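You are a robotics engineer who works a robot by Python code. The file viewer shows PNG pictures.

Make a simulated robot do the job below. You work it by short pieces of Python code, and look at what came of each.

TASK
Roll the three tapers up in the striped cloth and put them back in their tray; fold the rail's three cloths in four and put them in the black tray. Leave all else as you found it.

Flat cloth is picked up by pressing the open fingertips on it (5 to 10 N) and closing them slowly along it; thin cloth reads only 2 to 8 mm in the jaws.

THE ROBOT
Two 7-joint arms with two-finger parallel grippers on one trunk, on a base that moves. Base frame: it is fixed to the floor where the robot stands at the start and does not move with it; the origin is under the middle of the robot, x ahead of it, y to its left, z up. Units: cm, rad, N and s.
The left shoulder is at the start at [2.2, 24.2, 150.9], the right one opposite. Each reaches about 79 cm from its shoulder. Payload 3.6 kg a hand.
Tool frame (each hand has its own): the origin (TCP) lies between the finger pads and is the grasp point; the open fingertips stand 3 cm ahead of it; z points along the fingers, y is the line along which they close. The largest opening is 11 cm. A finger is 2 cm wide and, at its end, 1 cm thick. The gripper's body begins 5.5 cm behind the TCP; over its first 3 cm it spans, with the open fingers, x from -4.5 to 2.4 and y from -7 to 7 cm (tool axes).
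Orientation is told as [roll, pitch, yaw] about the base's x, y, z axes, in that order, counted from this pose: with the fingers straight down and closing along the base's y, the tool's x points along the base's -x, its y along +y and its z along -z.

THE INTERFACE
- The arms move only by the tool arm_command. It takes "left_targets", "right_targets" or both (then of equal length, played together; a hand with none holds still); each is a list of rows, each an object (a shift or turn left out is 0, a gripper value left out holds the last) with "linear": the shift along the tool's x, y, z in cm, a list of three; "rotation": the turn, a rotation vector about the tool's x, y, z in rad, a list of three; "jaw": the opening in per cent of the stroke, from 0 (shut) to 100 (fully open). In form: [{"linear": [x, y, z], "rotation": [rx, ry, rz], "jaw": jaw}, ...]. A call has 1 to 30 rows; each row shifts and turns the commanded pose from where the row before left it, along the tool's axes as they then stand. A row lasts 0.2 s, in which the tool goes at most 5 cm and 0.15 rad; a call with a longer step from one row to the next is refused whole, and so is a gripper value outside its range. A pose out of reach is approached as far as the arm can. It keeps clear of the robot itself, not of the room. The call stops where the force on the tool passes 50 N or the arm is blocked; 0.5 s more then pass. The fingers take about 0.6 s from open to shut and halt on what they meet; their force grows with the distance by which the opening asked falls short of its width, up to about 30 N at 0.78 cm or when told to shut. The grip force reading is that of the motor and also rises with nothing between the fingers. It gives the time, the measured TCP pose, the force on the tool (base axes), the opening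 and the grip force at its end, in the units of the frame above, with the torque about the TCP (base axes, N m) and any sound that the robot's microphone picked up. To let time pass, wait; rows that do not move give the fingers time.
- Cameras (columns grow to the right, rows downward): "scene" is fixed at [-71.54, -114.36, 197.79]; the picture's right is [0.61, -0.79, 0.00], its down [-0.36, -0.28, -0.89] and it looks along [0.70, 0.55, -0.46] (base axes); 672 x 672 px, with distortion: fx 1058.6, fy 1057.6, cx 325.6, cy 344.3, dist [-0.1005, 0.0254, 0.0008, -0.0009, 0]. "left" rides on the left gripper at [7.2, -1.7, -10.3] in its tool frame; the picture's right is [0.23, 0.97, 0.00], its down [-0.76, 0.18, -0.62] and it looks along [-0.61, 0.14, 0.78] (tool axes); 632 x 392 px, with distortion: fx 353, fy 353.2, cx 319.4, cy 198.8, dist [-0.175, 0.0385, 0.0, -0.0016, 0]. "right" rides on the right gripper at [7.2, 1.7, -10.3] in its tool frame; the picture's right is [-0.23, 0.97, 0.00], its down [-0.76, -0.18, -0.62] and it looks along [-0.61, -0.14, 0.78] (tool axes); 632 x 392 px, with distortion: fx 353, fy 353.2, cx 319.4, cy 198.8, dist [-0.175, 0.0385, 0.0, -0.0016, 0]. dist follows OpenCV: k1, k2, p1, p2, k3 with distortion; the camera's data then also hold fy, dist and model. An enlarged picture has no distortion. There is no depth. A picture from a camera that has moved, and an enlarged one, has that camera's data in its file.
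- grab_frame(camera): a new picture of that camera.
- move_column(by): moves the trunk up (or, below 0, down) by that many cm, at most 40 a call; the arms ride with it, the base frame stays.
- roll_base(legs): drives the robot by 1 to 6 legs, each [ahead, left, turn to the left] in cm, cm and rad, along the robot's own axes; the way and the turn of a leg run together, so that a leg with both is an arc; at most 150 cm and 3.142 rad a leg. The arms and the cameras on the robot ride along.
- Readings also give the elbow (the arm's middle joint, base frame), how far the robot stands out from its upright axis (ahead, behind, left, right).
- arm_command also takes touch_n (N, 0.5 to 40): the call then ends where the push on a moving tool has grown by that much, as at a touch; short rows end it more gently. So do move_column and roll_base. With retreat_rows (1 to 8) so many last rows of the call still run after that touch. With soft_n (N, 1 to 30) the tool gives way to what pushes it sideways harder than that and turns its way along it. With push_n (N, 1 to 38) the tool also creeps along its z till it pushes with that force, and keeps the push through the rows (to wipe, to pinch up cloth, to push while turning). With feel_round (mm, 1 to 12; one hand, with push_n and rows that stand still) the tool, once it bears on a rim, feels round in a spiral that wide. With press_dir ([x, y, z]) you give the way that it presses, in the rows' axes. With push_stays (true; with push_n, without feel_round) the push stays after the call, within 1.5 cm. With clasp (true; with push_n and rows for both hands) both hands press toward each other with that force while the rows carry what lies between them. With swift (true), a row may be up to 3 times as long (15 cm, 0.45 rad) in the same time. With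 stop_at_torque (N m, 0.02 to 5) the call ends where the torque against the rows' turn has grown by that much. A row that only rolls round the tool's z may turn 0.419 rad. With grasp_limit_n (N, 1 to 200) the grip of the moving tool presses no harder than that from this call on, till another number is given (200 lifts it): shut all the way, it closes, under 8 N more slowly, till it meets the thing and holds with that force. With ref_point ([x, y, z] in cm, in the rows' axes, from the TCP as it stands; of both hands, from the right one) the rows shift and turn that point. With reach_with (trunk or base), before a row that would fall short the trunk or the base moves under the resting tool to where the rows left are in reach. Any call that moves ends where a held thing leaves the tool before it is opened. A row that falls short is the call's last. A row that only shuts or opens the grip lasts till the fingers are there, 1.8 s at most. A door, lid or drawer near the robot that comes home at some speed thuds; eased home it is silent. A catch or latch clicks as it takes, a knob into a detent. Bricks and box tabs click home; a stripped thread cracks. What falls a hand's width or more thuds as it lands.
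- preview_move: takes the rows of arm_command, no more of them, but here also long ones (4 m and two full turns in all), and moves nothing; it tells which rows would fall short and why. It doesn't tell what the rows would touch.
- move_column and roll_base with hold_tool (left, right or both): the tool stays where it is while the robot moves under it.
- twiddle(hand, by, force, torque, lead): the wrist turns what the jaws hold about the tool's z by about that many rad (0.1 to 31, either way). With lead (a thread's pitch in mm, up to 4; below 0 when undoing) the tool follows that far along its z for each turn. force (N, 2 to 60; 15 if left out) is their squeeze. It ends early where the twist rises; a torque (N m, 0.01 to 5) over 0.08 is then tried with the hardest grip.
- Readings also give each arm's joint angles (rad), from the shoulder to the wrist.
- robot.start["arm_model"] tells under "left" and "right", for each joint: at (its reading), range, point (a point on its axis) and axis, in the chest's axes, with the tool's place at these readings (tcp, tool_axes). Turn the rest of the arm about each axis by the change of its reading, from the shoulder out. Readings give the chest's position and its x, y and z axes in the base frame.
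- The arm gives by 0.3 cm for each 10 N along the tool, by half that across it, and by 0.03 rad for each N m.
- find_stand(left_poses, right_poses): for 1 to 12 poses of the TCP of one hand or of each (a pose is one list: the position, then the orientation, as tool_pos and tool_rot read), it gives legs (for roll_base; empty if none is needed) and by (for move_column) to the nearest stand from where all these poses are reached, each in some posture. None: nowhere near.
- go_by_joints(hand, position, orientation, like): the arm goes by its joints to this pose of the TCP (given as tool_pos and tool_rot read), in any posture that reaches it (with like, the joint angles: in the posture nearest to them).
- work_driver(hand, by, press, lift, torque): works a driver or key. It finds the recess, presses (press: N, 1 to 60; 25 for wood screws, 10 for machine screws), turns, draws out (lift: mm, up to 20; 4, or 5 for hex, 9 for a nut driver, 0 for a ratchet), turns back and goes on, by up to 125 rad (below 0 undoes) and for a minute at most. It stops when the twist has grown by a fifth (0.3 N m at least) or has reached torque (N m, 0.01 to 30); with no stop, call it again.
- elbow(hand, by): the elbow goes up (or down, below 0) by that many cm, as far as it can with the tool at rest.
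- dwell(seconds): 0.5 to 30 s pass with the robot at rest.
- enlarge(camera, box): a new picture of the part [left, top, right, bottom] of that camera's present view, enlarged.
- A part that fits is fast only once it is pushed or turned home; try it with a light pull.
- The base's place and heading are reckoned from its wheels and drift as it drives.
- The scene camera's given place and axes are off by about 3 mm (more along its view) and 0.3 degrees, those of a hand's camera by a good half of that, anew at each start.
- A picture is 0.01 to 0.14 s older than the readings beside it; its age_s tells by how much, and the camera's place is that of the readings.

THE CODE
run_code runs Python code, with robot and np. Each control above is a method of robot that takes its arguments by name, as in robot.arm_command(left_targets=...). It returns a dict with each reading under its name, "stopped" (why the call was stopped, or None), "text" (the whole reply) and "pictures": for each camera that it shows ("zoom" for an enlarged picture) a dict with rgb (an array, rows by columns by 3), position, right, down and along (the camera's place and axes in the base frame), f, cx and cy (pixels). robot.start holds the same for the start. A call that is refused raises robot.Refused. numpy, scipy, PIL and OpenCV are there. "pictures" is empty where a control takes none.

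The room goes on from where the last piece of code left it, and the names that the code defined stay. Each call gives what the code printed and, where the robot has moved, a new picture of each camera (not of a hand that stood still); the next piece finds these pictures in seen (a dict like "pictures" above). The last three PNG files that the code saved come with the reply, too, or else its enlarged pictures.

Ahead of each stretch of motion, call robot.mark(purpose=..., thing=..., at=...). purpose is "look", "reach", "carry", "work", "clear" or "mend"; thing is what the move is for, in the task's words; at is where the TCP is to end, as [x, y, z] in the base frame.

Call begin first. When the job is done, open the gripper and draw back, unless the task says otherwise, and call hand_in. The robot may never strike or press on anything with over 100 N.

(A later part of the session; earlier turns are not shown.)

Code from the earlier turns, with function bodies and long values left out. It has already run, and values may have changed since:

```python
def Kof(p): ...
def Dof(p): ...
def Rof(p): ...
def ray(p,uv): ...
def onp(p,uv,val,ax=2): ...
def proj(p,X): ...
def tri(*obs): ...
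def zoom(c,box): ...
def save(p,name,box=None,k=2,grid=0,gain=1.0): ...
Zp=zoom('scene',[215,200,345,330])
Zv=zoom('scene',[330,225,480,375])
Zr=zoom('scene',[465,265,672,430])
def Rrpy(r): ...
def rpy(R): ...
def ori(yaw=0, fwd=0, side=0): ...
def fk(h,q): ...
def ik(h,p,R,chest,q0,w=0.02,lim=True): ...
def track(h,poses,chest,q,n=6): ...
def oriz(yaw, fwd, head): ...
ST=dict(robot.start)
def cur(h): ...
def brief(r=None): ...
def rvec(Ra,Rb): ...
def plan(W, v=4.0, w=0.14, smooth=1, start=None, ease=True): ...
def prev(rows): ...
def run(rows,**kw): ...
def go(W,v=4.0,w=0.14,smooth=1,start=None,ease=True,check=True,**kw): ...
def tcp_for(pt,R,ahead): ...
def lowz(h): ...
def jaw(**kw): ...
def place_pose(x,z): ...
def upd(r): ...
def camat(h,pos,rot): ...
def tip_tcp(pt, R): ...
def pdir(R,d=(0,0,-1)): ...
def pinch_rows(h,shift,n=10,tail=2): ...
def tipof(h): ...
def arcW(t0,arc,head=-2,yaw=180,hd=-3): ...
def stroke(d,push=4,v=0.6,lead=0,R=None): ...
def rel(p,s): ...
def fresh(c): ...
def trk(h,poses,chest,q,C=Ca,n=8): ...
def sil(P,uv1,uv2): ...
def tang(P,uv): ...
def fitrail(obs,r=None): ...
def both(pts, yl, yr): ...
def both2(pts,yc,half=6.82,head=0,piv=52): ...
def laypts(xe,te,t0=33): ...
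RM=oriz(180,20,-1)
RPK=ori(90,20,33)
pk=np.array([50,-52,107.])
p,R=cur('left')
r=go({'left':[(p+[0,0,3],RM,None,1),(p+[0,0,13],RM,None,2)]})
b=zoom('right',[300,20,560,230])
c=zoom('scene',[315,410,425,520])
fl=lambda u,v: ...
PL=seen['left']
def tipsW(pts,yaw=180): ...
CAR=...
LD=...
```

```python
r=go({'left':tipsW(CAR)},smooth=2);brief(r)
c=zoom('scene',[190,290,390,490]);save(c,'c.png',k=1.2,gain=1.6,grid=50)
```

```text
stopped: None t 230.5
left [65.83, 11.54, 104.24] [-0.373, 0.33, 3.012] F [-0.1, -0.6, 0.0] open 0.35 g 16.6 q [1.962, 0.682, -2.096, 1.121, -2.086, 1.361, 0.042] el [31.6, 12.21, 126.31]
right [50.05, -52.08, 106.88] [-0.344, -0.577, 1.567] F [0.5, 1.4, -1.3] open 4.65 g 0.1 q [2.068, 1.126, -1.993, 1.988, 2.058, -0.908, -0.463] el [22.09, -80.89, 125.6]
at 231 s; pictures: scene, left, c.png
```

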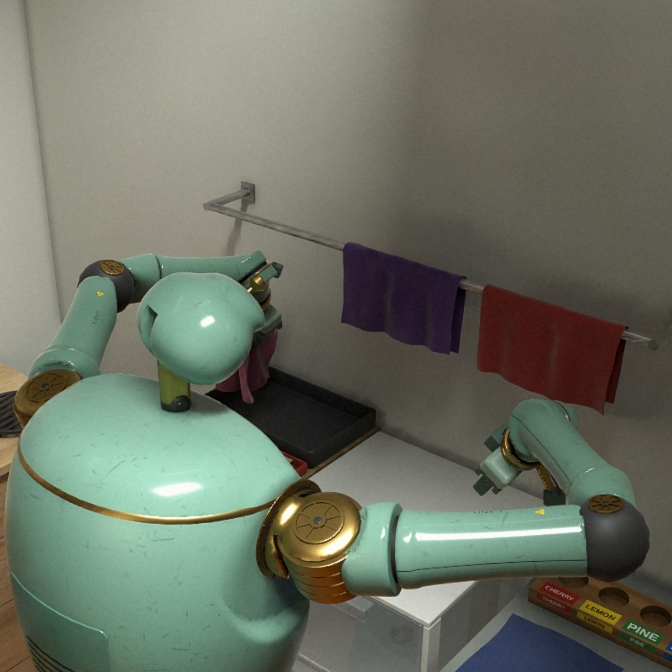

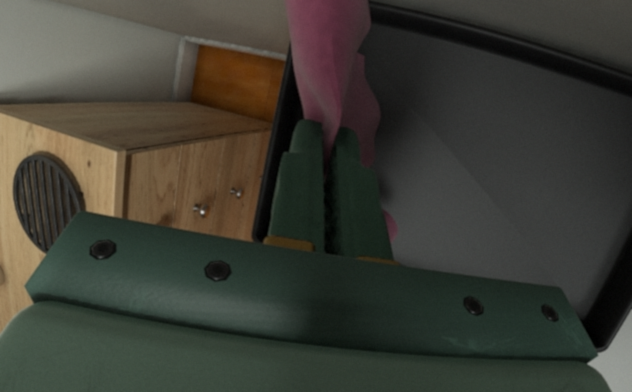

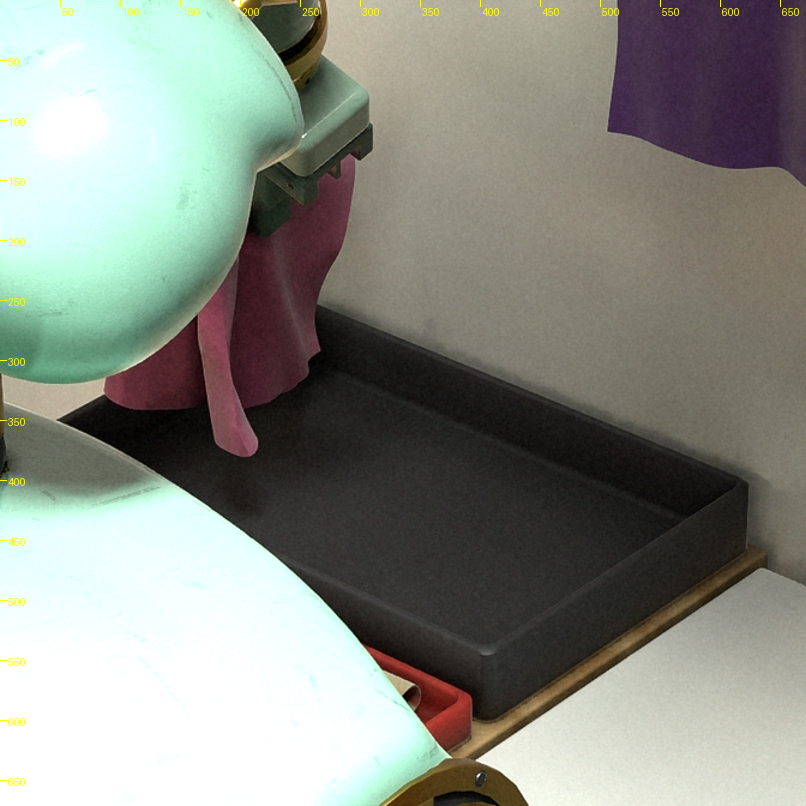

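```python
PL=seen['left']
print('lead corner',*tri((c,(207,376)),(PL,(395,228))))
print('trail corner',onp(c,(88,325),58,0),'far corner',onp(c,(266,293),72,0))
for uv in [(372,3),(630,70),(600,348),(253,238),(285,65)]: print(uv,onp(PL,uv,91.8))
print('far floor',onp(PL,(400,27),88.3),onp(PL,(625,92),88.3),onp(PL,(585,325),88.3))
```

```text
lead corner [61.33  7.84 92.84] [0.36, 0.36]
trail corner [58.   13.57 95.71] far corner [72.   11.97 92.28]
(372, 3) [75.32 13.44 91.8 ]
(630, 70) [75.27 -3.78 91.8 ]
(600, 348) [ 56.05 -10.21  91.8 ]
(253, 238) [56.45 18.67 91.8 ]
(285, 65) [70.14 18.58 91.8 ]
far floor [74.85 11.6  88.3 ] [74.56 -5.77 88.3 ] [ 55.95 -10.51  88.3 ]
at 231 s; pictures: none, as the robot has not moved
```

```python
print('cabinet',onp(PL,(122,150),86),onp(PL,(122,150),80))
LD=[(66.3,19,102.6,20,20,None,2.2),(66,24.5,101.5,20,22,None,2),(66,24.5,98.3,20,24,None,1.8),(66.4,19,97.2,20,26,None,1.6),(66.6,13.5,96,20,28,None,1.5),(66.6,9.5,92.8,20,30,None,1.2),(66.6,6.8,90.0,20,32,None,1.0)]
r=go({'left':tipsW(LD)});brief(r)
c=zoom('scene',[190,330,390,480]);save(c,'c.png',k=1.2,gain=1.8,grid=50)
```

```text
cabinet [58.42 38.38 86.  ] [56.31 44.21 80.  ]
stopped: None t 236.8
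left [65.64, 5.28, 92.36] [-0.579, 0.297, 2.955] F [-0.6, 0.3, 0.5] open 0.35 g 16.8 q [1.752, 0.457, -2.208, 1.091, -2.306, 1.319, 0.396] el [35.41, 6.19, 120.71]
right [50.06, -52.09, 106.87] [-0.344, -0.577, 1.567] F [0.6, 1.1, -1.4] open 4.65 g 0.1 q [2.072, 1.126, -1.991, 1.988, 2.061, -0.911, -0.461] el [22.11, -80.92, 125.49]
at 237 s; pictures: scene, left, c.png
```

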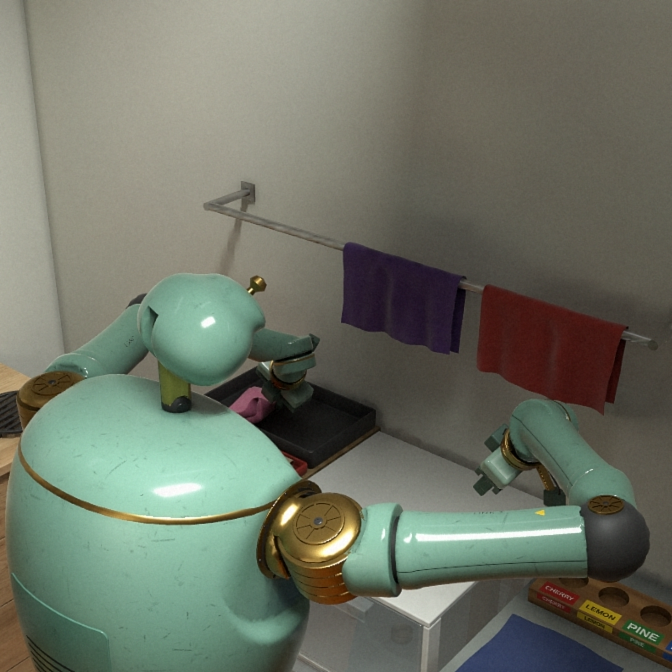

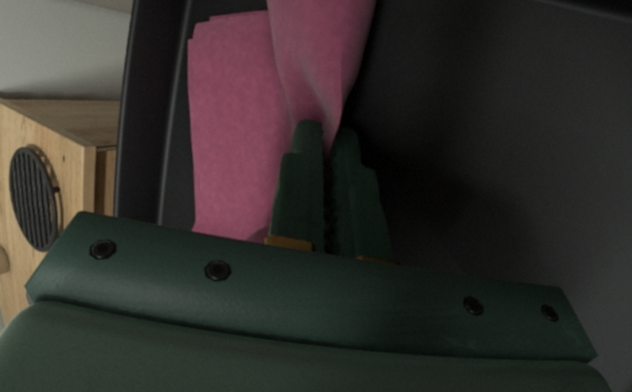

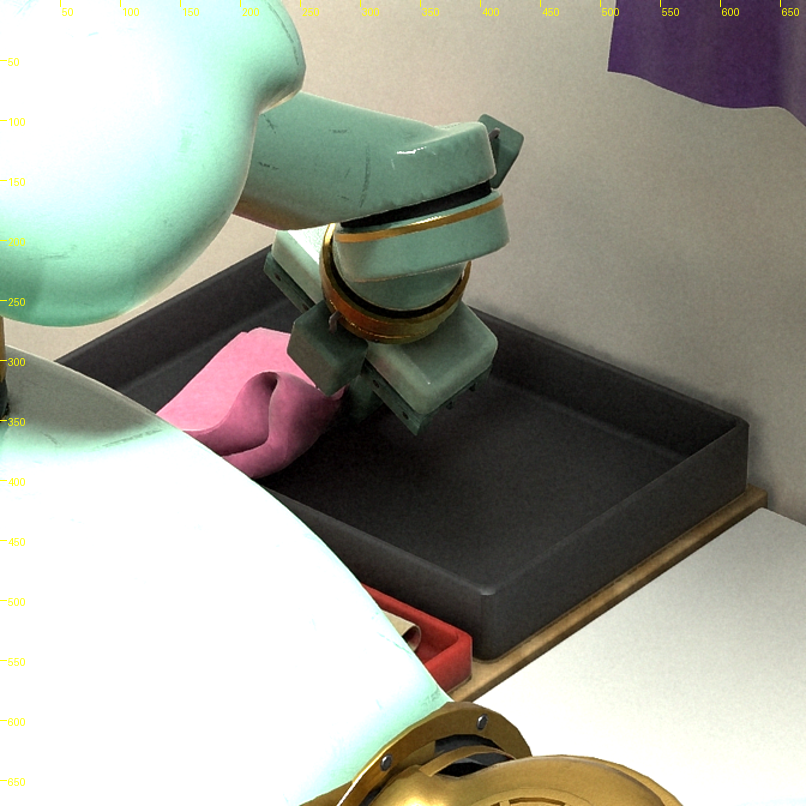

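```python
robot.mark(purpose='clear',thing='pink cloth',at=[60,0,101])
RL=[(66.6,6.0,90.3,20,32,1.8,0.3),(66.6,4.4,90.8,20,32,3.0,0.6),(66.4,2.0,91.8,20,30,3.2,1.0),(65.5,1,95,20,22,3.2,1.8),(63,3,100,24,12,4.6,2.5)]
r=go({'left':tipsW(RL)},ease=False);brief(r)
c=zoom('scene',[190,330,390,480]);save(c,'c.png',k=1.2,gain=1.8,grid=50)
```

```text
stopped: None t 239.9
left [61.76, 2.33, 102.74] [-0.232, 0.412, 3.049] F [0.0, -0.5, 0.2] open 4.55 g 0.1 q [1.981, 0.754, -2.044, 1.511, -2.185, 1.342, 0.414] el [30.2, 14.02, 126.41]
right [50.05, -52.11, 106.86] [-0.344, -0.577, 1.567] F [0.9, 1.1, -1.1] open 4.65 g 0.0 q [2.072, 1.126, -1.991, 1.988, 2.061, -0.911, -0.461] el [22.11, -80.92, 125.49]
at 240 s; pictures: scene, left, c.png
```

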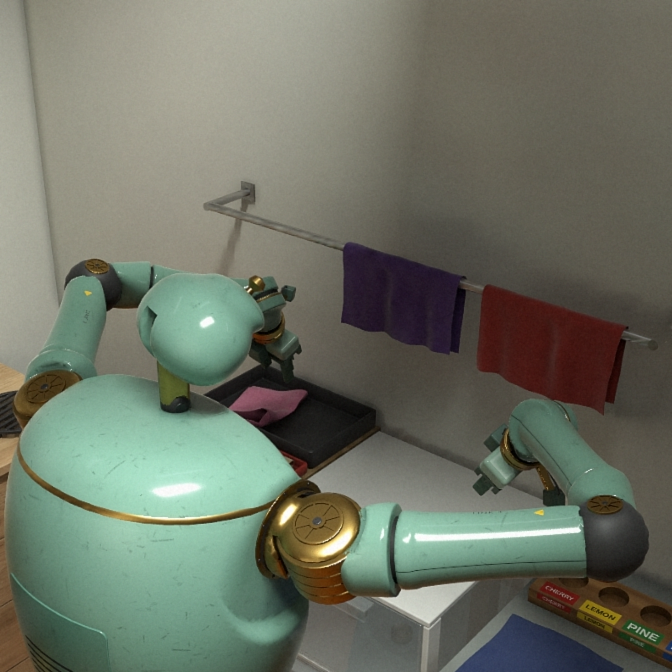

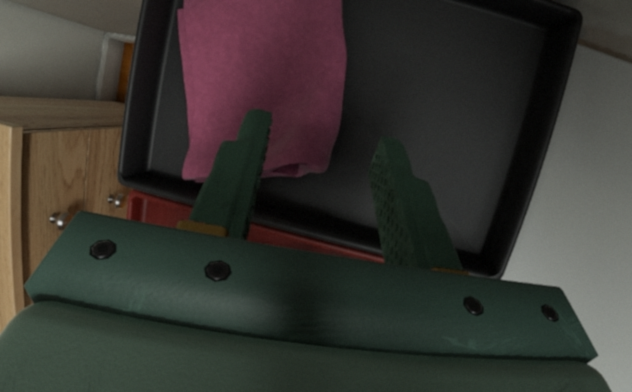

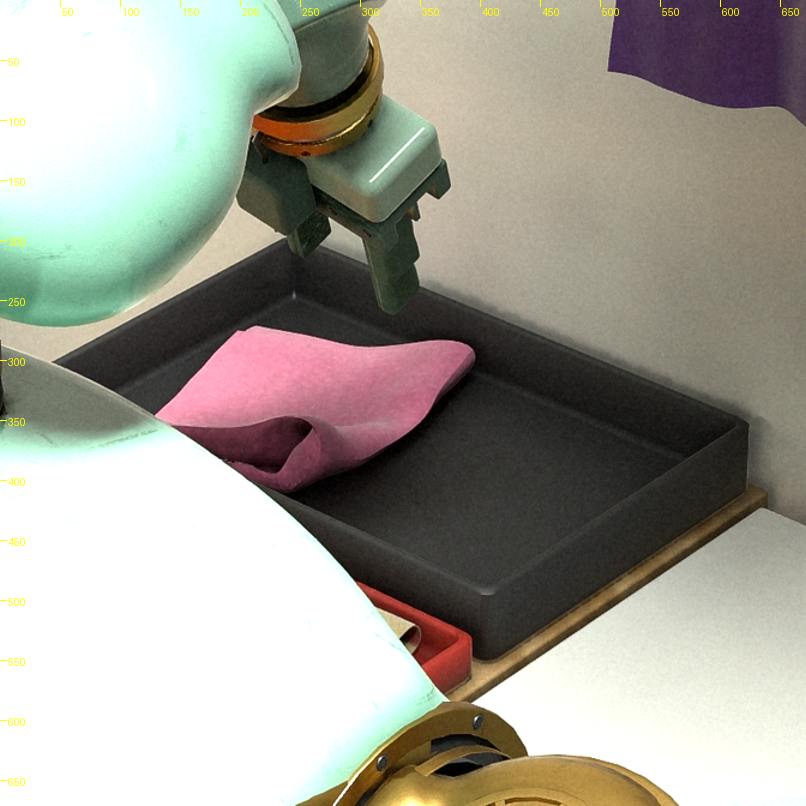

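```python
PL=seen['left']
for uv,z in [((183,178),88.8),((178,10),88.6),((328,170),90),((346,45),89.5),((295,163),91.5)]: print(uv,onp(PL,uv,z))
print('loop top',*tri((c,(243,347)),(PL,(297,163))))
print('far fold',onp(c,(385,287),72.5,0))
for uv in [(119,182),(501,278),(581,12)]: print('tray',onp(PL,uv,91.8))
a=zoom('left',[160,0,400,210]);save(a,'a.png',k=1.4,gain=1.8,grid=50)
```

```text
(183, 178) [56.92 14.42 88.8 ]
(178, 10) [70.01 17.15 88.6 ]
(328, 170) [60.36  2.89 90.  ]
(346, 45) [69.26  3.57 89.5 ]
(295, 163) [60.55  5.11 91.5 ]
loop top [60.93  4.57 92.77] [0.26, 0.26]
far fold [72.5   2.98 92.07]
tray [56.23 18.31 91.8 ]
tray [ 55.95 -11.07  91.8 ]
tray [ 74.78 -11.19  91.8 ]
at 240 s; pictures: a.png
```

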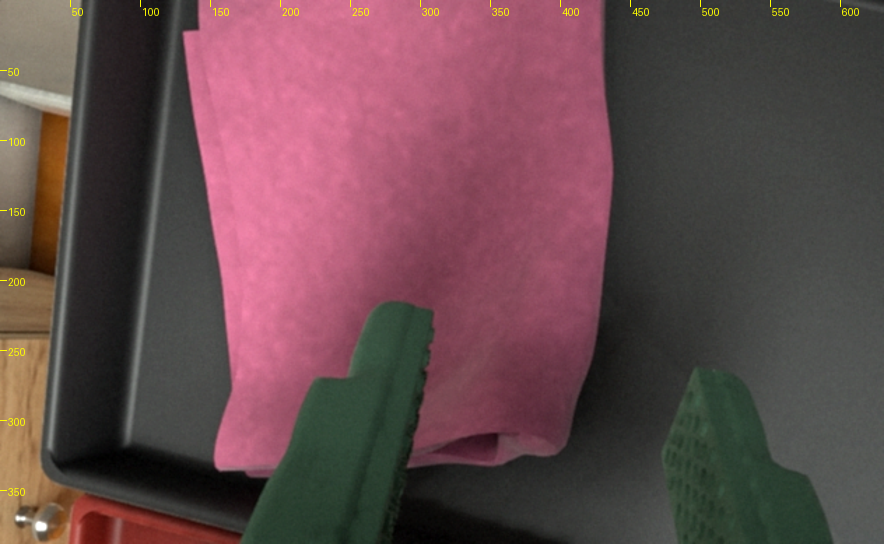

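```python
RPt=oriz(180,20,5)
def pat(x,y,z0,zf=88.3,o=1.6,R=None,F=12,up=6,hold=True):
    R=RPt if R is None else R
    t0=tip_tcp((x,y,z0),R);t1=tip_tcp((x,y,zf+1.6),R);t2=tip_tcp((x,y,zf),R)
    go({'left':[(t0,R,o,3),(t1,R,o,1.2)]},ease=False)
    r=go({'left':[(t2,R)]},v=0.35,ease=False,touch_n=F);print('pat',r['stopped'],ST['left_force'],lowz('left'))
    return r
robot.mark(purpose='work',thing='pink cloth',at=[60.8,4.6,92])
pat(60.8,4.6,94.5)
p,R=cur('left')
r=go({'left':[(p+[0,0,4],RPt,1.6,2),(tip_tcp((66,4.2,96),RPt),RPt,1.6,2.5)]});brief(r)
c=zoom('scene',[190,330,390,480]);save(c,'c.png',k=1.2,gain=1.8,grid=50)
```

```text
pat None [-0.6, 0.6, 10.3] 88.8162363437858
stopped: None t 244.8
left [65.95, 4.23, 98.63] [-0.005, 0.342, -3.056] F [-0.5, -0.2, 0.3] open 1.57 g 0.0 q [1.794, 0.672, -1.925, 1.108, -1.894, 1.232, 0.209] el [32.4, 11.8, 122.51]
right [50.05, -52.08, 106.85] [-0.344, -0.577, 1.567] F [0.3, 1.0, -1.5] open 4.65 g 0.0 q [2.07, 1.126, -1.993, 1.988, 2.059, -0.909, -0.461] el [22.11, -80.9, 125.6]
at 245 s; pictures: scene, left, c.png
```

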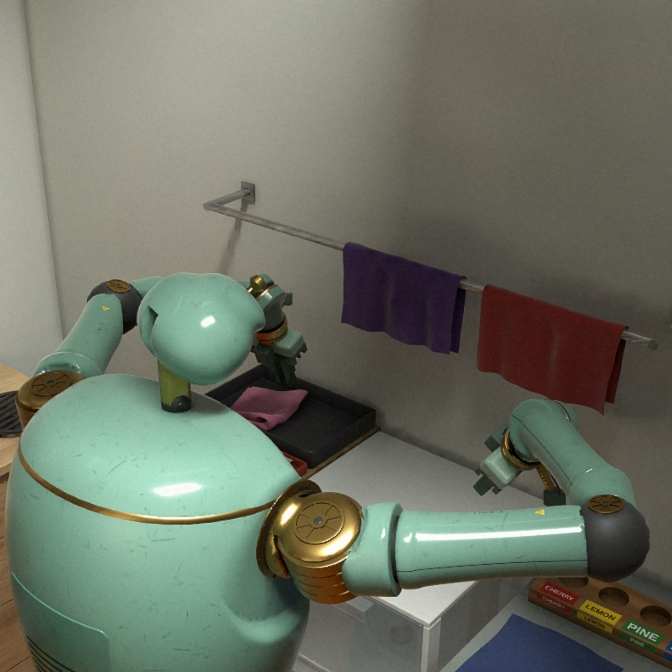

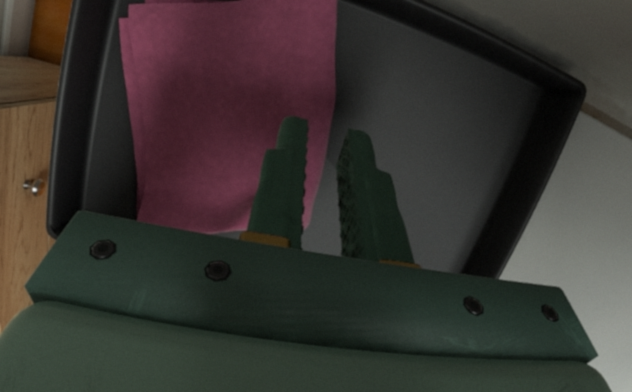

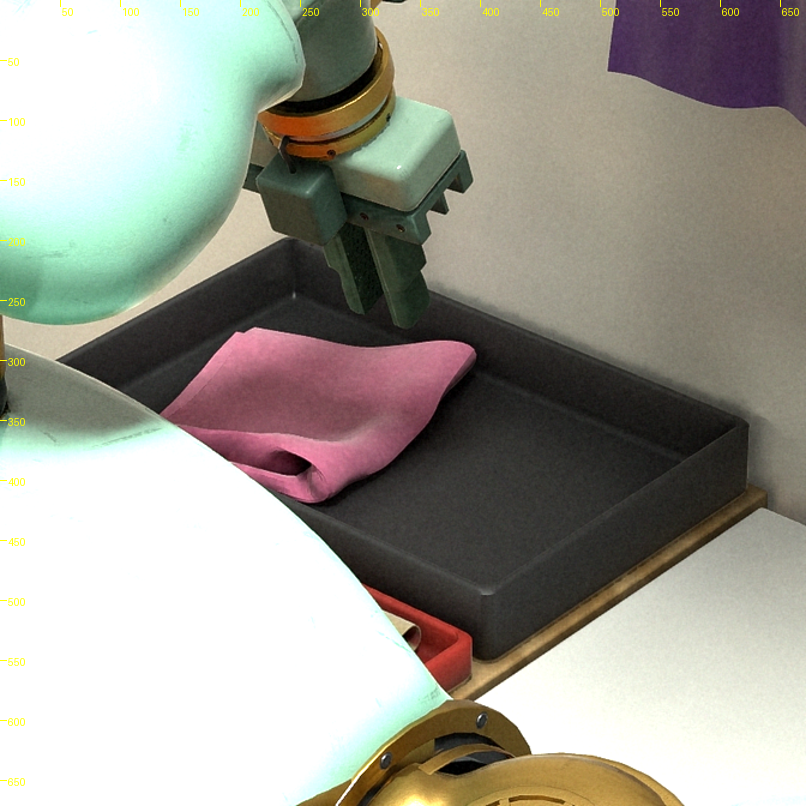

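```python
RP2=oriz(180,32,5)
robot.mark(purpose='work',thing='pink cloth',at=[69.5,4.3,92])
pat(70.2,4.3,94,R=RP2,F=10)
p,R=cur('left')
robot.mark(purpose='clear',thing='pink cloth',at=[58,2,104])
r=go({'left':[(p+[-0.5,0,4],RP2,1.6,2),((60,4,104),ori(180,32),4.6,3)]});brief(r)
c=zoom('scene',[190,330,390,480]);save(c,'c.png',k=1.2,gain=1.8,grid=50)
```

```text
pat None [-0.6, 0.1, 4.3] 88.37553139803883
stopped: None t 249.8
left [59.99, 4.01, 103.96] [-0.002, 0.56, -3.135] F [-0.3, -0.4, -0.1] open 4.55 g 0.0 q [1.955, 0.981, -1.948, 1.679, -2.164, 1.143, 0.508] el [25.48, 18.91, 124.8]
right [50.03, -52.09, 106.85] [-0.344, -0.578, 1.567] F [0.1, 1.0, -1.2] open 4.65 g 0.0 q [2.072, 1.126, -1.991, 1.988, 2.061, -0.913, -0.461] el [22.11, -80.89, 125.5]
at 250 s; pictures: scene, left, c.png
```

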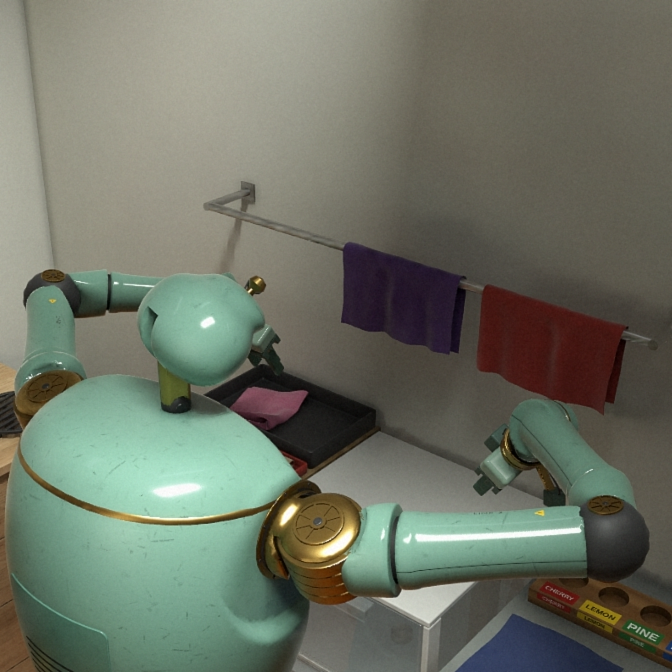

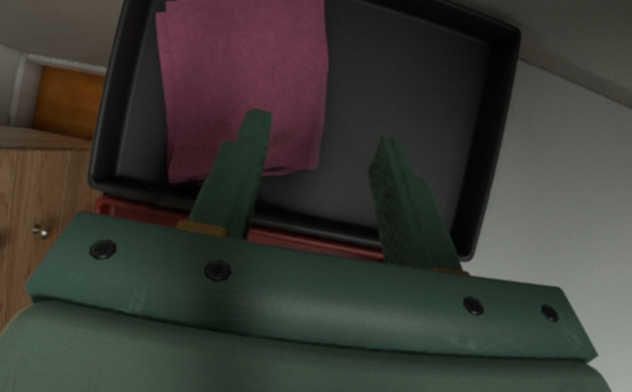

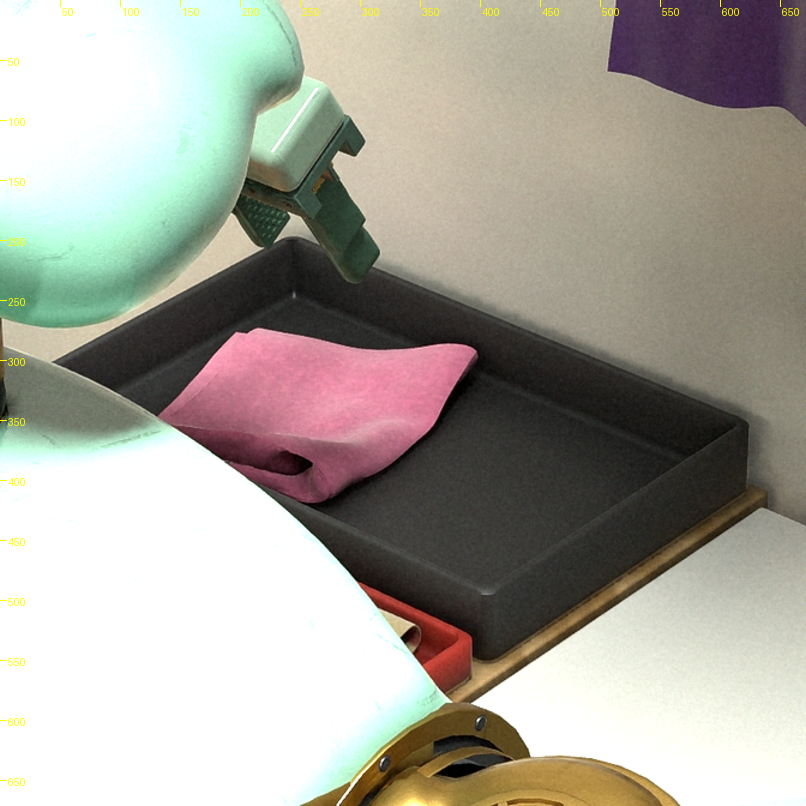

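```python
seen['right']=fresh('right')
Pr_=camat('right',[50.41,-30.99,114.63],[-0.527,-0.002,1.58]);Pl_=camat('left',[50.3,-17.32,114.6],[0.527,-0.003,-1.562])
for u in [(59,90),(68,102)]:
    print(u,'front',*tri((Pr_,u),(Zv,(533,581))),'back',*tri((Pr_,u),(Zv,(574,574))))
print('front left',*tri((Pl_,(566,66)),(Zv,(48,437))))
Xl=tri((Pl_,(566,66)),(Zv,(48,437)))[0];print('back left',onp(Pl_,(610,86),Xl[1],1))
for nm,P,uvs in [('purple',Zv,[(62,100),(596,240)]),('red',Zr,[(62,150),(520,280)]),('pink',Zp,[(562,205)])]:
    print(nm,[onp(P,u,64.3,0) for u in uvs])
v1=zoom('scene',[430,260,490,365]);v2=zoom('scene',[570,305,660,425])
```

```text
(59, 90) front [ 63.06 -35.66 116.52] [0.09, 0.09] back [ 66.75 -35.22 115.24] [0.0, 0.0]
(68, 102) front [ 64.41 -34.81 115.86] [0.07, 0.07] back [ 68.39 -34.21 114.44] [0.19, 0.19]
front left [ 65.1  -11.6  114.46] [0.09, 0.09]
back left [ 67.13 -11.6  116.46]
purple [array([ 64.3 , -12.76, 129.67]), array([ 64.3 , -36.64, 130.19])]
red [array([ 64.3 , -40.58, 129.38]), array([ 64.3 , -64.54, 129.48])]
pink [array([ 64.3 ,  -8.39, 130.01])]
at 250 s; pictures: 326_zoom.png, 327_zoom.png
```

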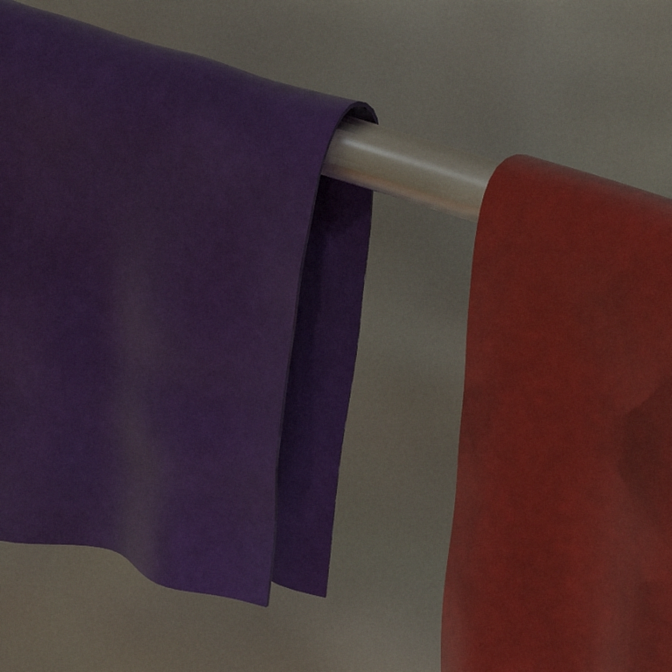

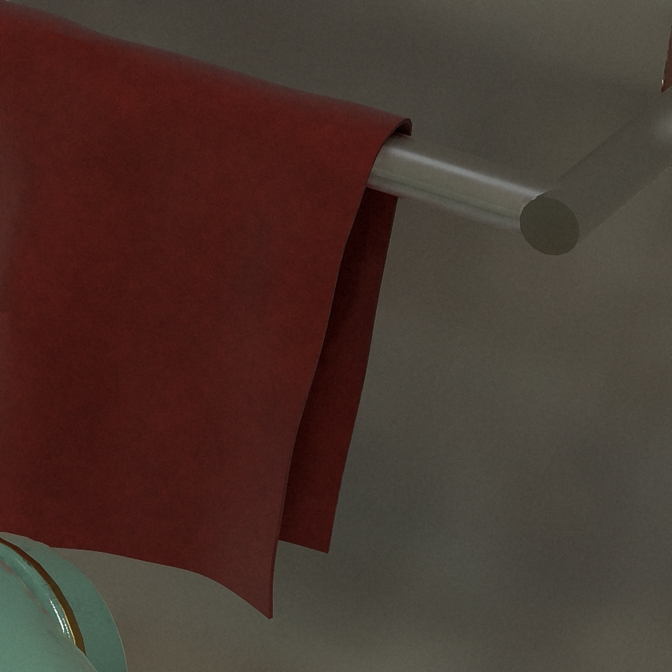

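```python
t=33;Rl,Rr=ori(270,t),ori(90,t);tz=Rl[:,2];tn=np.array([np.cos(np.radians(t)),0,np.sin(np.radians(t))])
railL=np.array([64.6,-16.8,129.3]);railR=np.array([64.1,-32.2,129.1])
W={'left':[((52,-2,112),ori(205,33),4.6),((54,-14,134),ori(262,33),4.6),(railL-tz*9,Rl,4.6,3),(railL-tz*5.6,Rl,4.6,2)],
   'right':[((50,-47,114),ori(90,24,22),4.6),((54,-34,134),ori(90,33,2),4.6),(railR-tz*9,Rr,4.6),(railR-tz*5.6,Rr,4.6)]}
W2={'left':W['left']+[(railL-tz*1.4,Rl)],'right':W['right']+[(railR-tz*1.4,Rr)]}
print(prev(plan(W2)))
robot.mark(purpose='reach',thing='purple cloth',at=(railL-tz*1.4).tolist())
r=go(W);brief(r)
```

```text
every row is in reach
stopped: None t 253.4
left [61.61, -16.8, 133.96] [0.571, -0.002, -1.576] F [0.1, 0.0, 0.5] open 4.55 g 0.1 q [2.3, 0.302, -1.623, 1.068, -2.114, 1.871, 1.731] el [31.7, 1.0, 138.09]
right [61.2, -32.22, 133.81] [-0.572, -0.002, 1.573] F [-0.2, 0.6, -0.3] open 4.65 g 0.0 q [2.424, 0.0, -1.92, 0.855, 2.436, -1.7, -0.246] el [30.7, -51.0, 140.91]
at 253 s; pictures: scene, right, left
```

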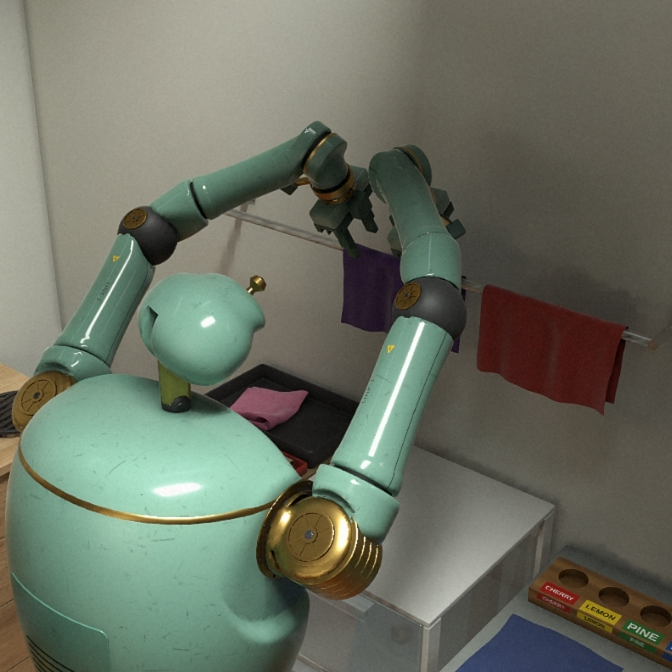

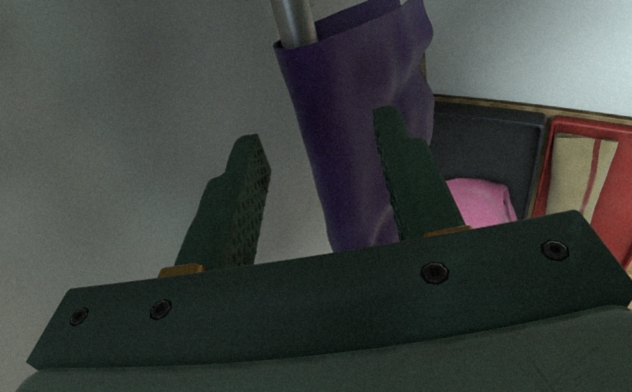

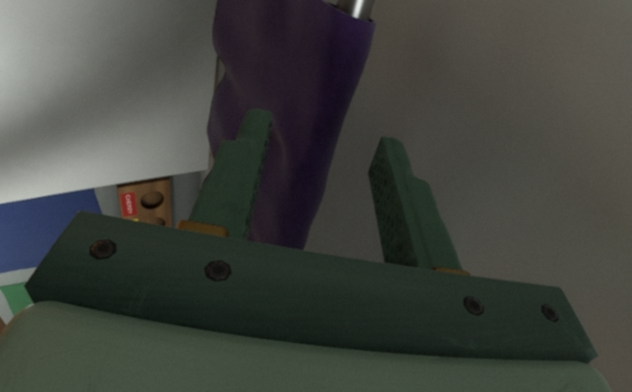

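```python
b=zoom('right',[250,0,350,62]);a=zoom('left',[300,0,400,62])
save(a,'a.png',k=1,gain=1.8);save(b,'b.png',k=1,gain=1.8)
```

```text
at 253 s; pictures: a.png, b.png
```

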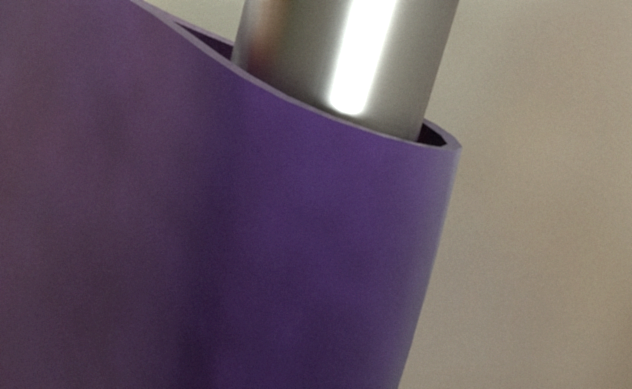

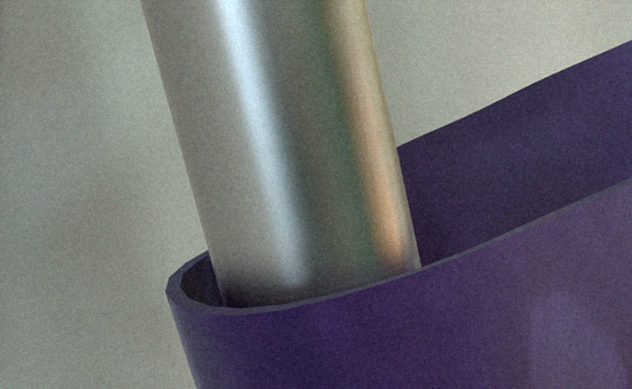

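```python
fr=fitrail([(b,(175,130),1),(b,(387,100),-1)],0.79)[0];fl_=fitrail([(a,(440,60),1),(a,(238,30),-1)],0.79)[0]
print(fr,fl_)
for f,ref in((fr,railR),(fl_,railL)):
    d=np.array([f[0],0,f[1]])-ref*[1,0,1];print('across',d@tn,'along',d@tz)
print('edges',onp(b,(168,290),130.0),onp(a,(461,148),130.0))
```

```text
[ 64.18 129.17] [ 65.56 128.66]
across 0.10196153641501476 along -0.013667404379726415
across 0.46248498095184265 along 1.0588992343877281
edges [ 65.01 -35.95 130.  ] [ 65.87 -11.98 130.  ]
at 253 s; pictures: none, as the robot has not moved
```

```python
railL=railL+tn*0.36+tz*0.4;railL[1]=-16.3;railR=railR+tn*0.2;railR[1]=-31.7
def take(railL,railR,Rl,Rr,name,d=1.5):
    tz=Rl[:,2]
    r=go({'left':[(railL-tz*4,Rl),(railL-tz*(3-d),Rl)],'right':[(railR-tz*4,Rr),(railR-tz*(3-d),Rr)]},v=1.2,touch_n=4)
    assert r['stopped'] is None,r['stopped']
    rows=[{'linear':[0,0,0],'jaw':j} for j in (32,24,0,0,0,0,0)]
    r=upd(robot.arm_command(left_targets=rows,right_targets=rows,grasp_limit_n=8,soft_n=2));brief(r)
    assert all(1.6<ST[h+'_opening']<2.3 and abs(np.array(ST[h+'_force'])@Rl[:,1])<5 for h in('left','right'))
    robot.mark(purpose='carry',thing=name,at=(railL-tz*4.6).tolist())
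    rows=[{'linear':[0,0,-0.25]}]*4+[{'linear':[0,0,-0.1]}]*20
    r=upd(robot.arm_command(left_targets=rows,right_targets=rows));brief(r)
take(railL,railR,Rl,Rr,'purple cloth')
```

```text
stopped: None t 260.0
left [64.1, -16.32, 130.35] [0.574, 0.0, -1.573] F [-2.5, 0.1, 0.2] open 1.85 g 5.1 q [2.218, 0.304, -1.623, 1.056, -2.136, 1.787, 1.761] el [33.0, 1.11, 135.99]
right [63.44, -31.71, 130.63] [-0.579, 0.002, 1.569] F [-2.2, 0.0, -0.7] open 1.89 g 5.8 q [2.346, -0.03, -1.923, 0.813, 2.356, -1.637, -0.274] el [32.11, -50.2, 138.81]
stopped: None t 265.3
left [62.5, -16.25, 132.88] [0.576, -0.001, -1.567] F [-0.2, 0.0, 0.2] open 0.24 g 9.7 q [2.276, 0.309, -1.627, 1.07, -2.124, 1.843, 1.745] el [32.1, 1.31, 137.51]
right [61.86, -31.65, 133.16] [-0.576, 0.005, 1.565] F [-0.7, 0.6, 0.4] open 0.24 g 9.0 q [2.393, -0.028, -1.895, 0.812, 2.402, -1.712, -0.243] el [31.21, -50.21, 140.1]
at 265 s; pictures: scene, right, left
```

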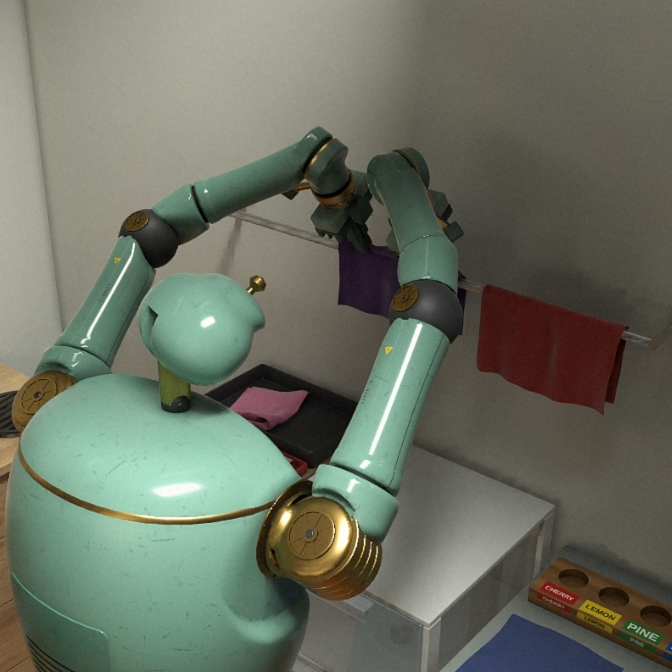

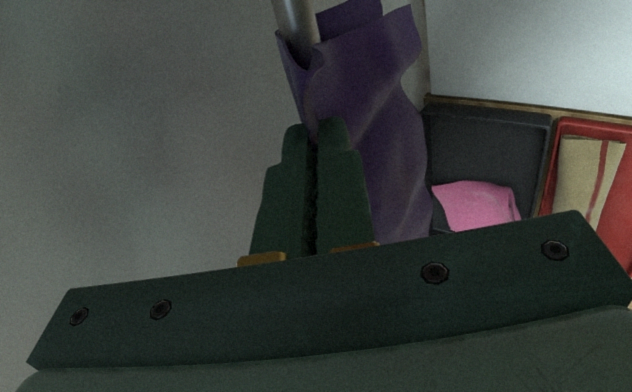

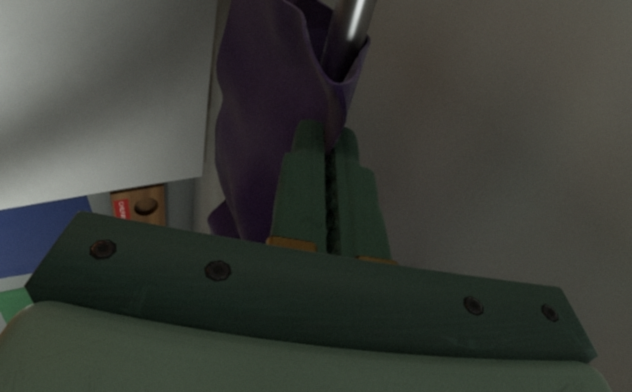

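```python
W1=both2([(61,133.5,35,0,1.2),(55,135,37,0,2),(51,131,37,0,2.5)],-24,half=7.7)
W2=both2([(53,112,33,0,3.5)],-27,half=7.7);W3=both2(laypts(45.2,27)[:1],-29,half=7.7);W4=both2(laypts(45.2,27)[1:-1],-29,half=7.7)
cat=lambda *Ws:{h:sum([w[h] for w in Ws],[]) for h in Ws[0]}
print(prev(plan(cat(W1,W2,W3,W4))))
r=go(cat(W1,W2,W3,W4),grasp_limit_n=20);brief(r)
```

```text
every row is in reach
stopped: None t 273.7
left [43.82, -21.19, 91.9] [0.473, 0.001, -1.574] F [0.1, 0.0, 0.5] open 0.24 g 17.9 q [1.595, 0.483, -1.885, 2.108, -2.819, 1.656, 2.845] el [35.0, 6.61, 117.11]
right [43.92, -36.61, 91.77] [-0.473, 0.0, 1.574] F [-0.5, 0.6, 0.7] open 0.24 g 18.0 q [1.927, 0.265, -2.241, 2.08, 1.306, -1.293, 0.848] el [37.09, -59.7, 126.1]
at 274 s; pictures: scene, right, left
```

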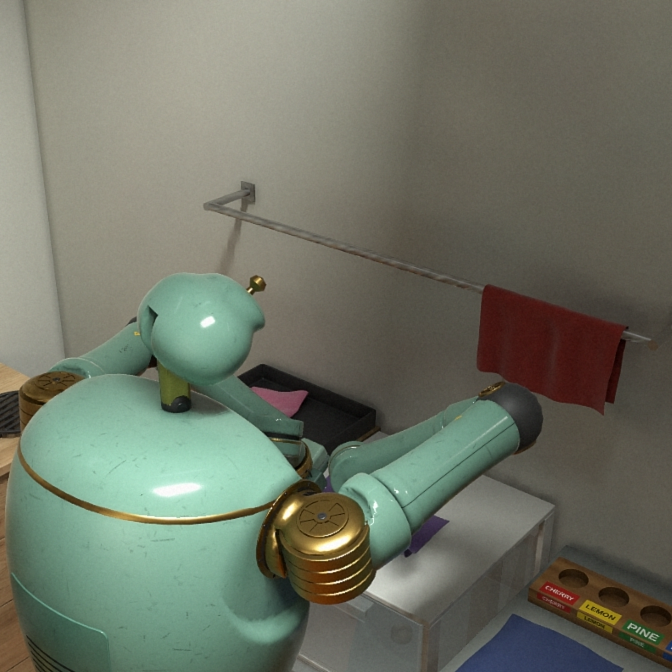

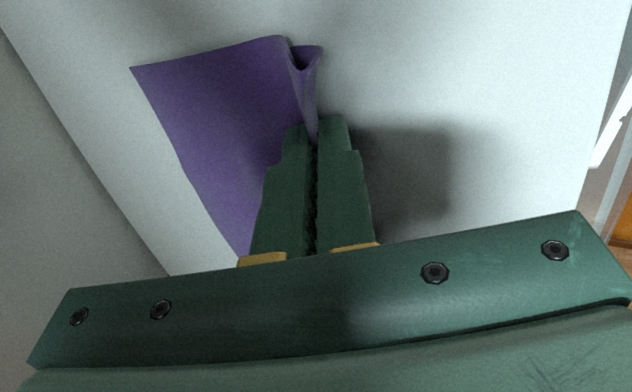

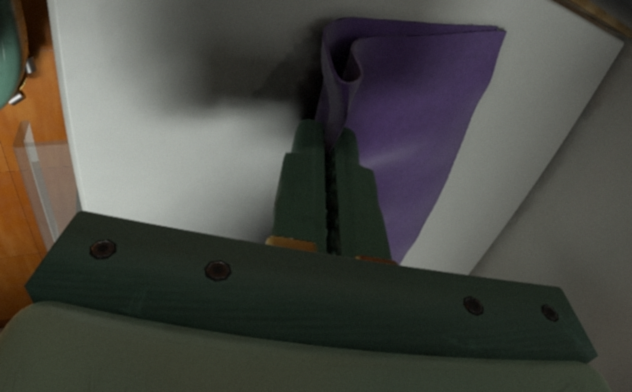

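```python
robot.mark(purpose='clear',thing='purple cloth',at=[42,-21,97])
W=both2([(44.6,89.5,26,1.6,0.3),(43.4,90.0,24,3.0,0.6),(42.6,91.5,22,3.0,1.2),(43.5,96,20,3.0,2)],-29,half=7.7)
r=go(W,ease=False);brief(r)
```

```text
stopped: None t 276.1
left [42.39, -21.26, 98.77] [0.351, -0.003, -1.572] F [-0.1, -0.1, 0.3] open 3.04 g 0.1 q [1.726, 0.513, -1.752, 2.157, -2.532, 1.742, 2.724] el [34.89, 7.41, 121.29]
right [42.44, -36.73, 98.82] [-0.356, -0.002, 1.571] F [-0.6, 0.9, 0.3] open 3.04 g 0.0 q [2.11, 0.326, -2.145, 2.138, 1.651, -1.269, 0.653] el [35.19, -61.51, 131.69]
at 276 s; pictures: scene, right, left
```

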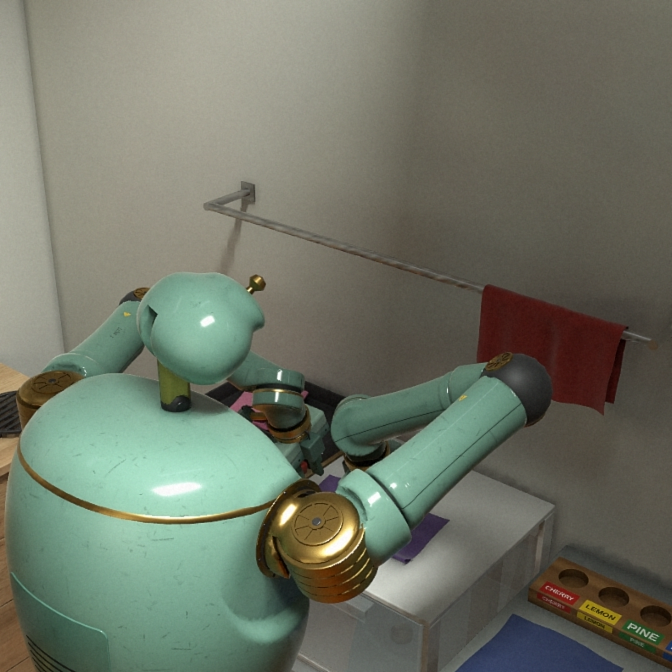

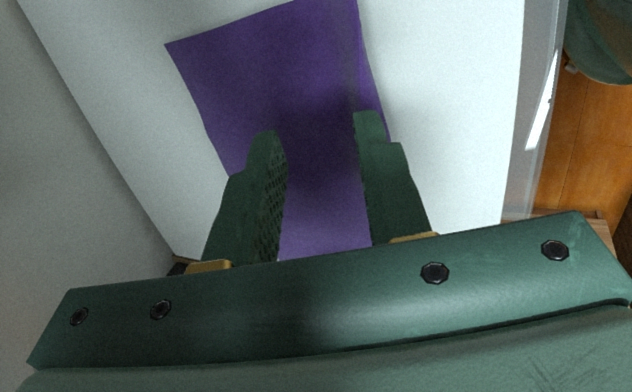

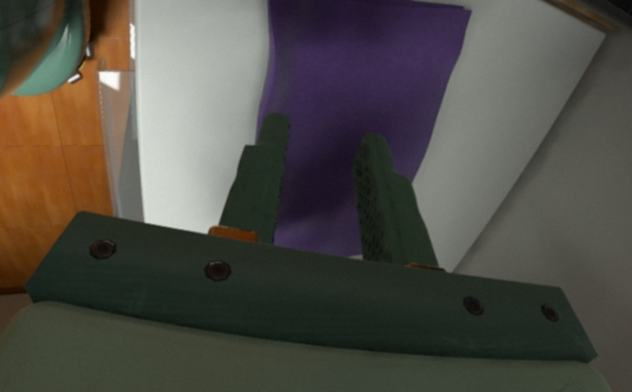

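```python
PL,PR=seen['left'],seen['right']
print('L far corner',onp(PL,(471,10),88),'side',onp(PL,(400,1),88),'ridge',onp(PL,(268,2),88.5),onp(PL,(258,115),88.5),'far',onp(PL,(414,180),88))
print('R far corner',onp(PR,(164,44),88.2),'side',onp(PR,(290,1),88.4),'ridge',onp(PR,(357,2),88.7),onp(PR,(388,135),88.7),'far',onp(PR,(229,176),88.2))
```

```text
L far corner [ 56.23 -15.26  88.  ] side [ 50.47 -15.95  88.  ] ridge [ 42.32 -17.35  88.5 ] [ 42.73 -24.06  88.5 ] far [ 57.98 -30.08  88.  ]
R far corner [ 57.71 -40.57  88.2 ] side [ 46.87 -41.4   88.4 ] ridge [ 42.92 -40.75  88.7 ] [ 42.35 -32.53  88.7 ] far [ 57.17 -28.47  88.2 ]
at 276 s; pictures: none, as the robot has not moved
```

```python
def midpinch(x,y,hd,name):
    global RM
    RM=oriz(180,20,hd);mL=tip_tcp((x,y,87.75),RM)
    W={'left':[((44,-23,99.5),ori(235,20),5),(mL+[0,0,4],RM,8),(mL+[0,0,0.8],RM,8,2)],'right':[((45,-44,102),ori(90,20,14),4),(pk-[0.3,-0.5,0.3],RPK,4.6),(pk,RPK,4.6)]}
    robot.mark(purpose='reach',thing=name,at=mL.tolist())
    r=go(W,v=3)
    r=upd(robot.arm_command(left_targets=[{'linear':[0,0,0]}]*5,push_n=8,press_dir=pdir(RM)));brief(r);print(ST['left_torque'],lowz('left'))
    assert ST['left_force'][2]>4
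    robot.mark(purpose='work',thing=name,at=mL.tolist())
    r=upd(robot.arm_command(left_targets=pinch_rows('left',[0,0,0],n=14,tail=2),push_n=8,press_dir=pdir(RM),grasp_limit_n=18));brief(r)
    assert 0.3<ST['left_opening']<0.8
    p,R=cur('left')
    robot.mark(purpose='carry',thing=name,at=[64,-1,92])
    r=go({'left':[(p+[0,0,3],RM,None,1),(p+[0,0,13],RM,None,2)]});brief(r)
pk=np.array([47,-52,107.])
midpinch(47.9,-28.7,3.5,'purple cloth')
b=zoom('right',[280,20,560,230]);save(dict(rgb=b['rgb'][::-1,::-1]),'b.png',k=1.3,gain=1.5)
c=zoom('scene',[305,410,415,520]);save(c,'c.png',k=1.2,gain=2,grid=50)
```

```text
stopped: None t 280.5
left [47.84, -28.77, 90.95] [-0.002, 0.35, -3.08] F [0.1, 0.0, 8.3] open 8.05 g 0.1 q [1.758, 0.147, -2.037, 1.707, -2.339, 1.36, 1.382] el [37.6, -3.51, 121.6]
right [47.04, -52.08, 106.98] [-0.346, -0.576, 1.564] F [0.9, 1.1, -1.4] open 4.65 g 0.1 q [2.093, 1.199, -2.0, 2.11, 1.993, -0.925, -0.375] el [20.1, -82.01, 125.2]
[0.0, -0.04, 0.02] 87.7795490007665
stopped: None t 291.1
left [47.84, -28.84, 90.93] [-0.007, 0.349, -3.08] F [-0.2, -0.4, 7.6] open 0.35 g 18.3 q [1.759, 0.141, -2.035, 1.703, -2.335, 1.367, 1.379] el [37.69, -3.6, 121.6]
right [47.04, -52.09, 106.98] [-0.346, -0.576, 1.564] F [0.9, 1.0, -1.6] open 4.65 g 0.1 q [2.094, 1.199, -2.0, 2.11, 1.993, -0.927, -0.375] el [20.1, -82.01, 125.2]
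stopped: None t 294.1
left [47.87, -28.69, 103.55] [0.005, 0.344, -3.084] F [-0.1, 0.1, -0.1] open 0.35 g 18.3 q [1.998, 0.213, -1.887, 1.792, -2.129, 1.517, 1.21] el [36.32, -1.5, 129.3]
right [47.09, -52.08, 106.96] [-0.344, -0.576, 1.564] F [0.6, 1.2, -1.4] open 4.65 g 0.1 q [2.094, 1.199, -2.0, 2.11, 1.993, -0.927, -0.375] el [20.1, -82.01, 125.2]
at 294 s; pictures: scene, right, left, b.png, c.png
```

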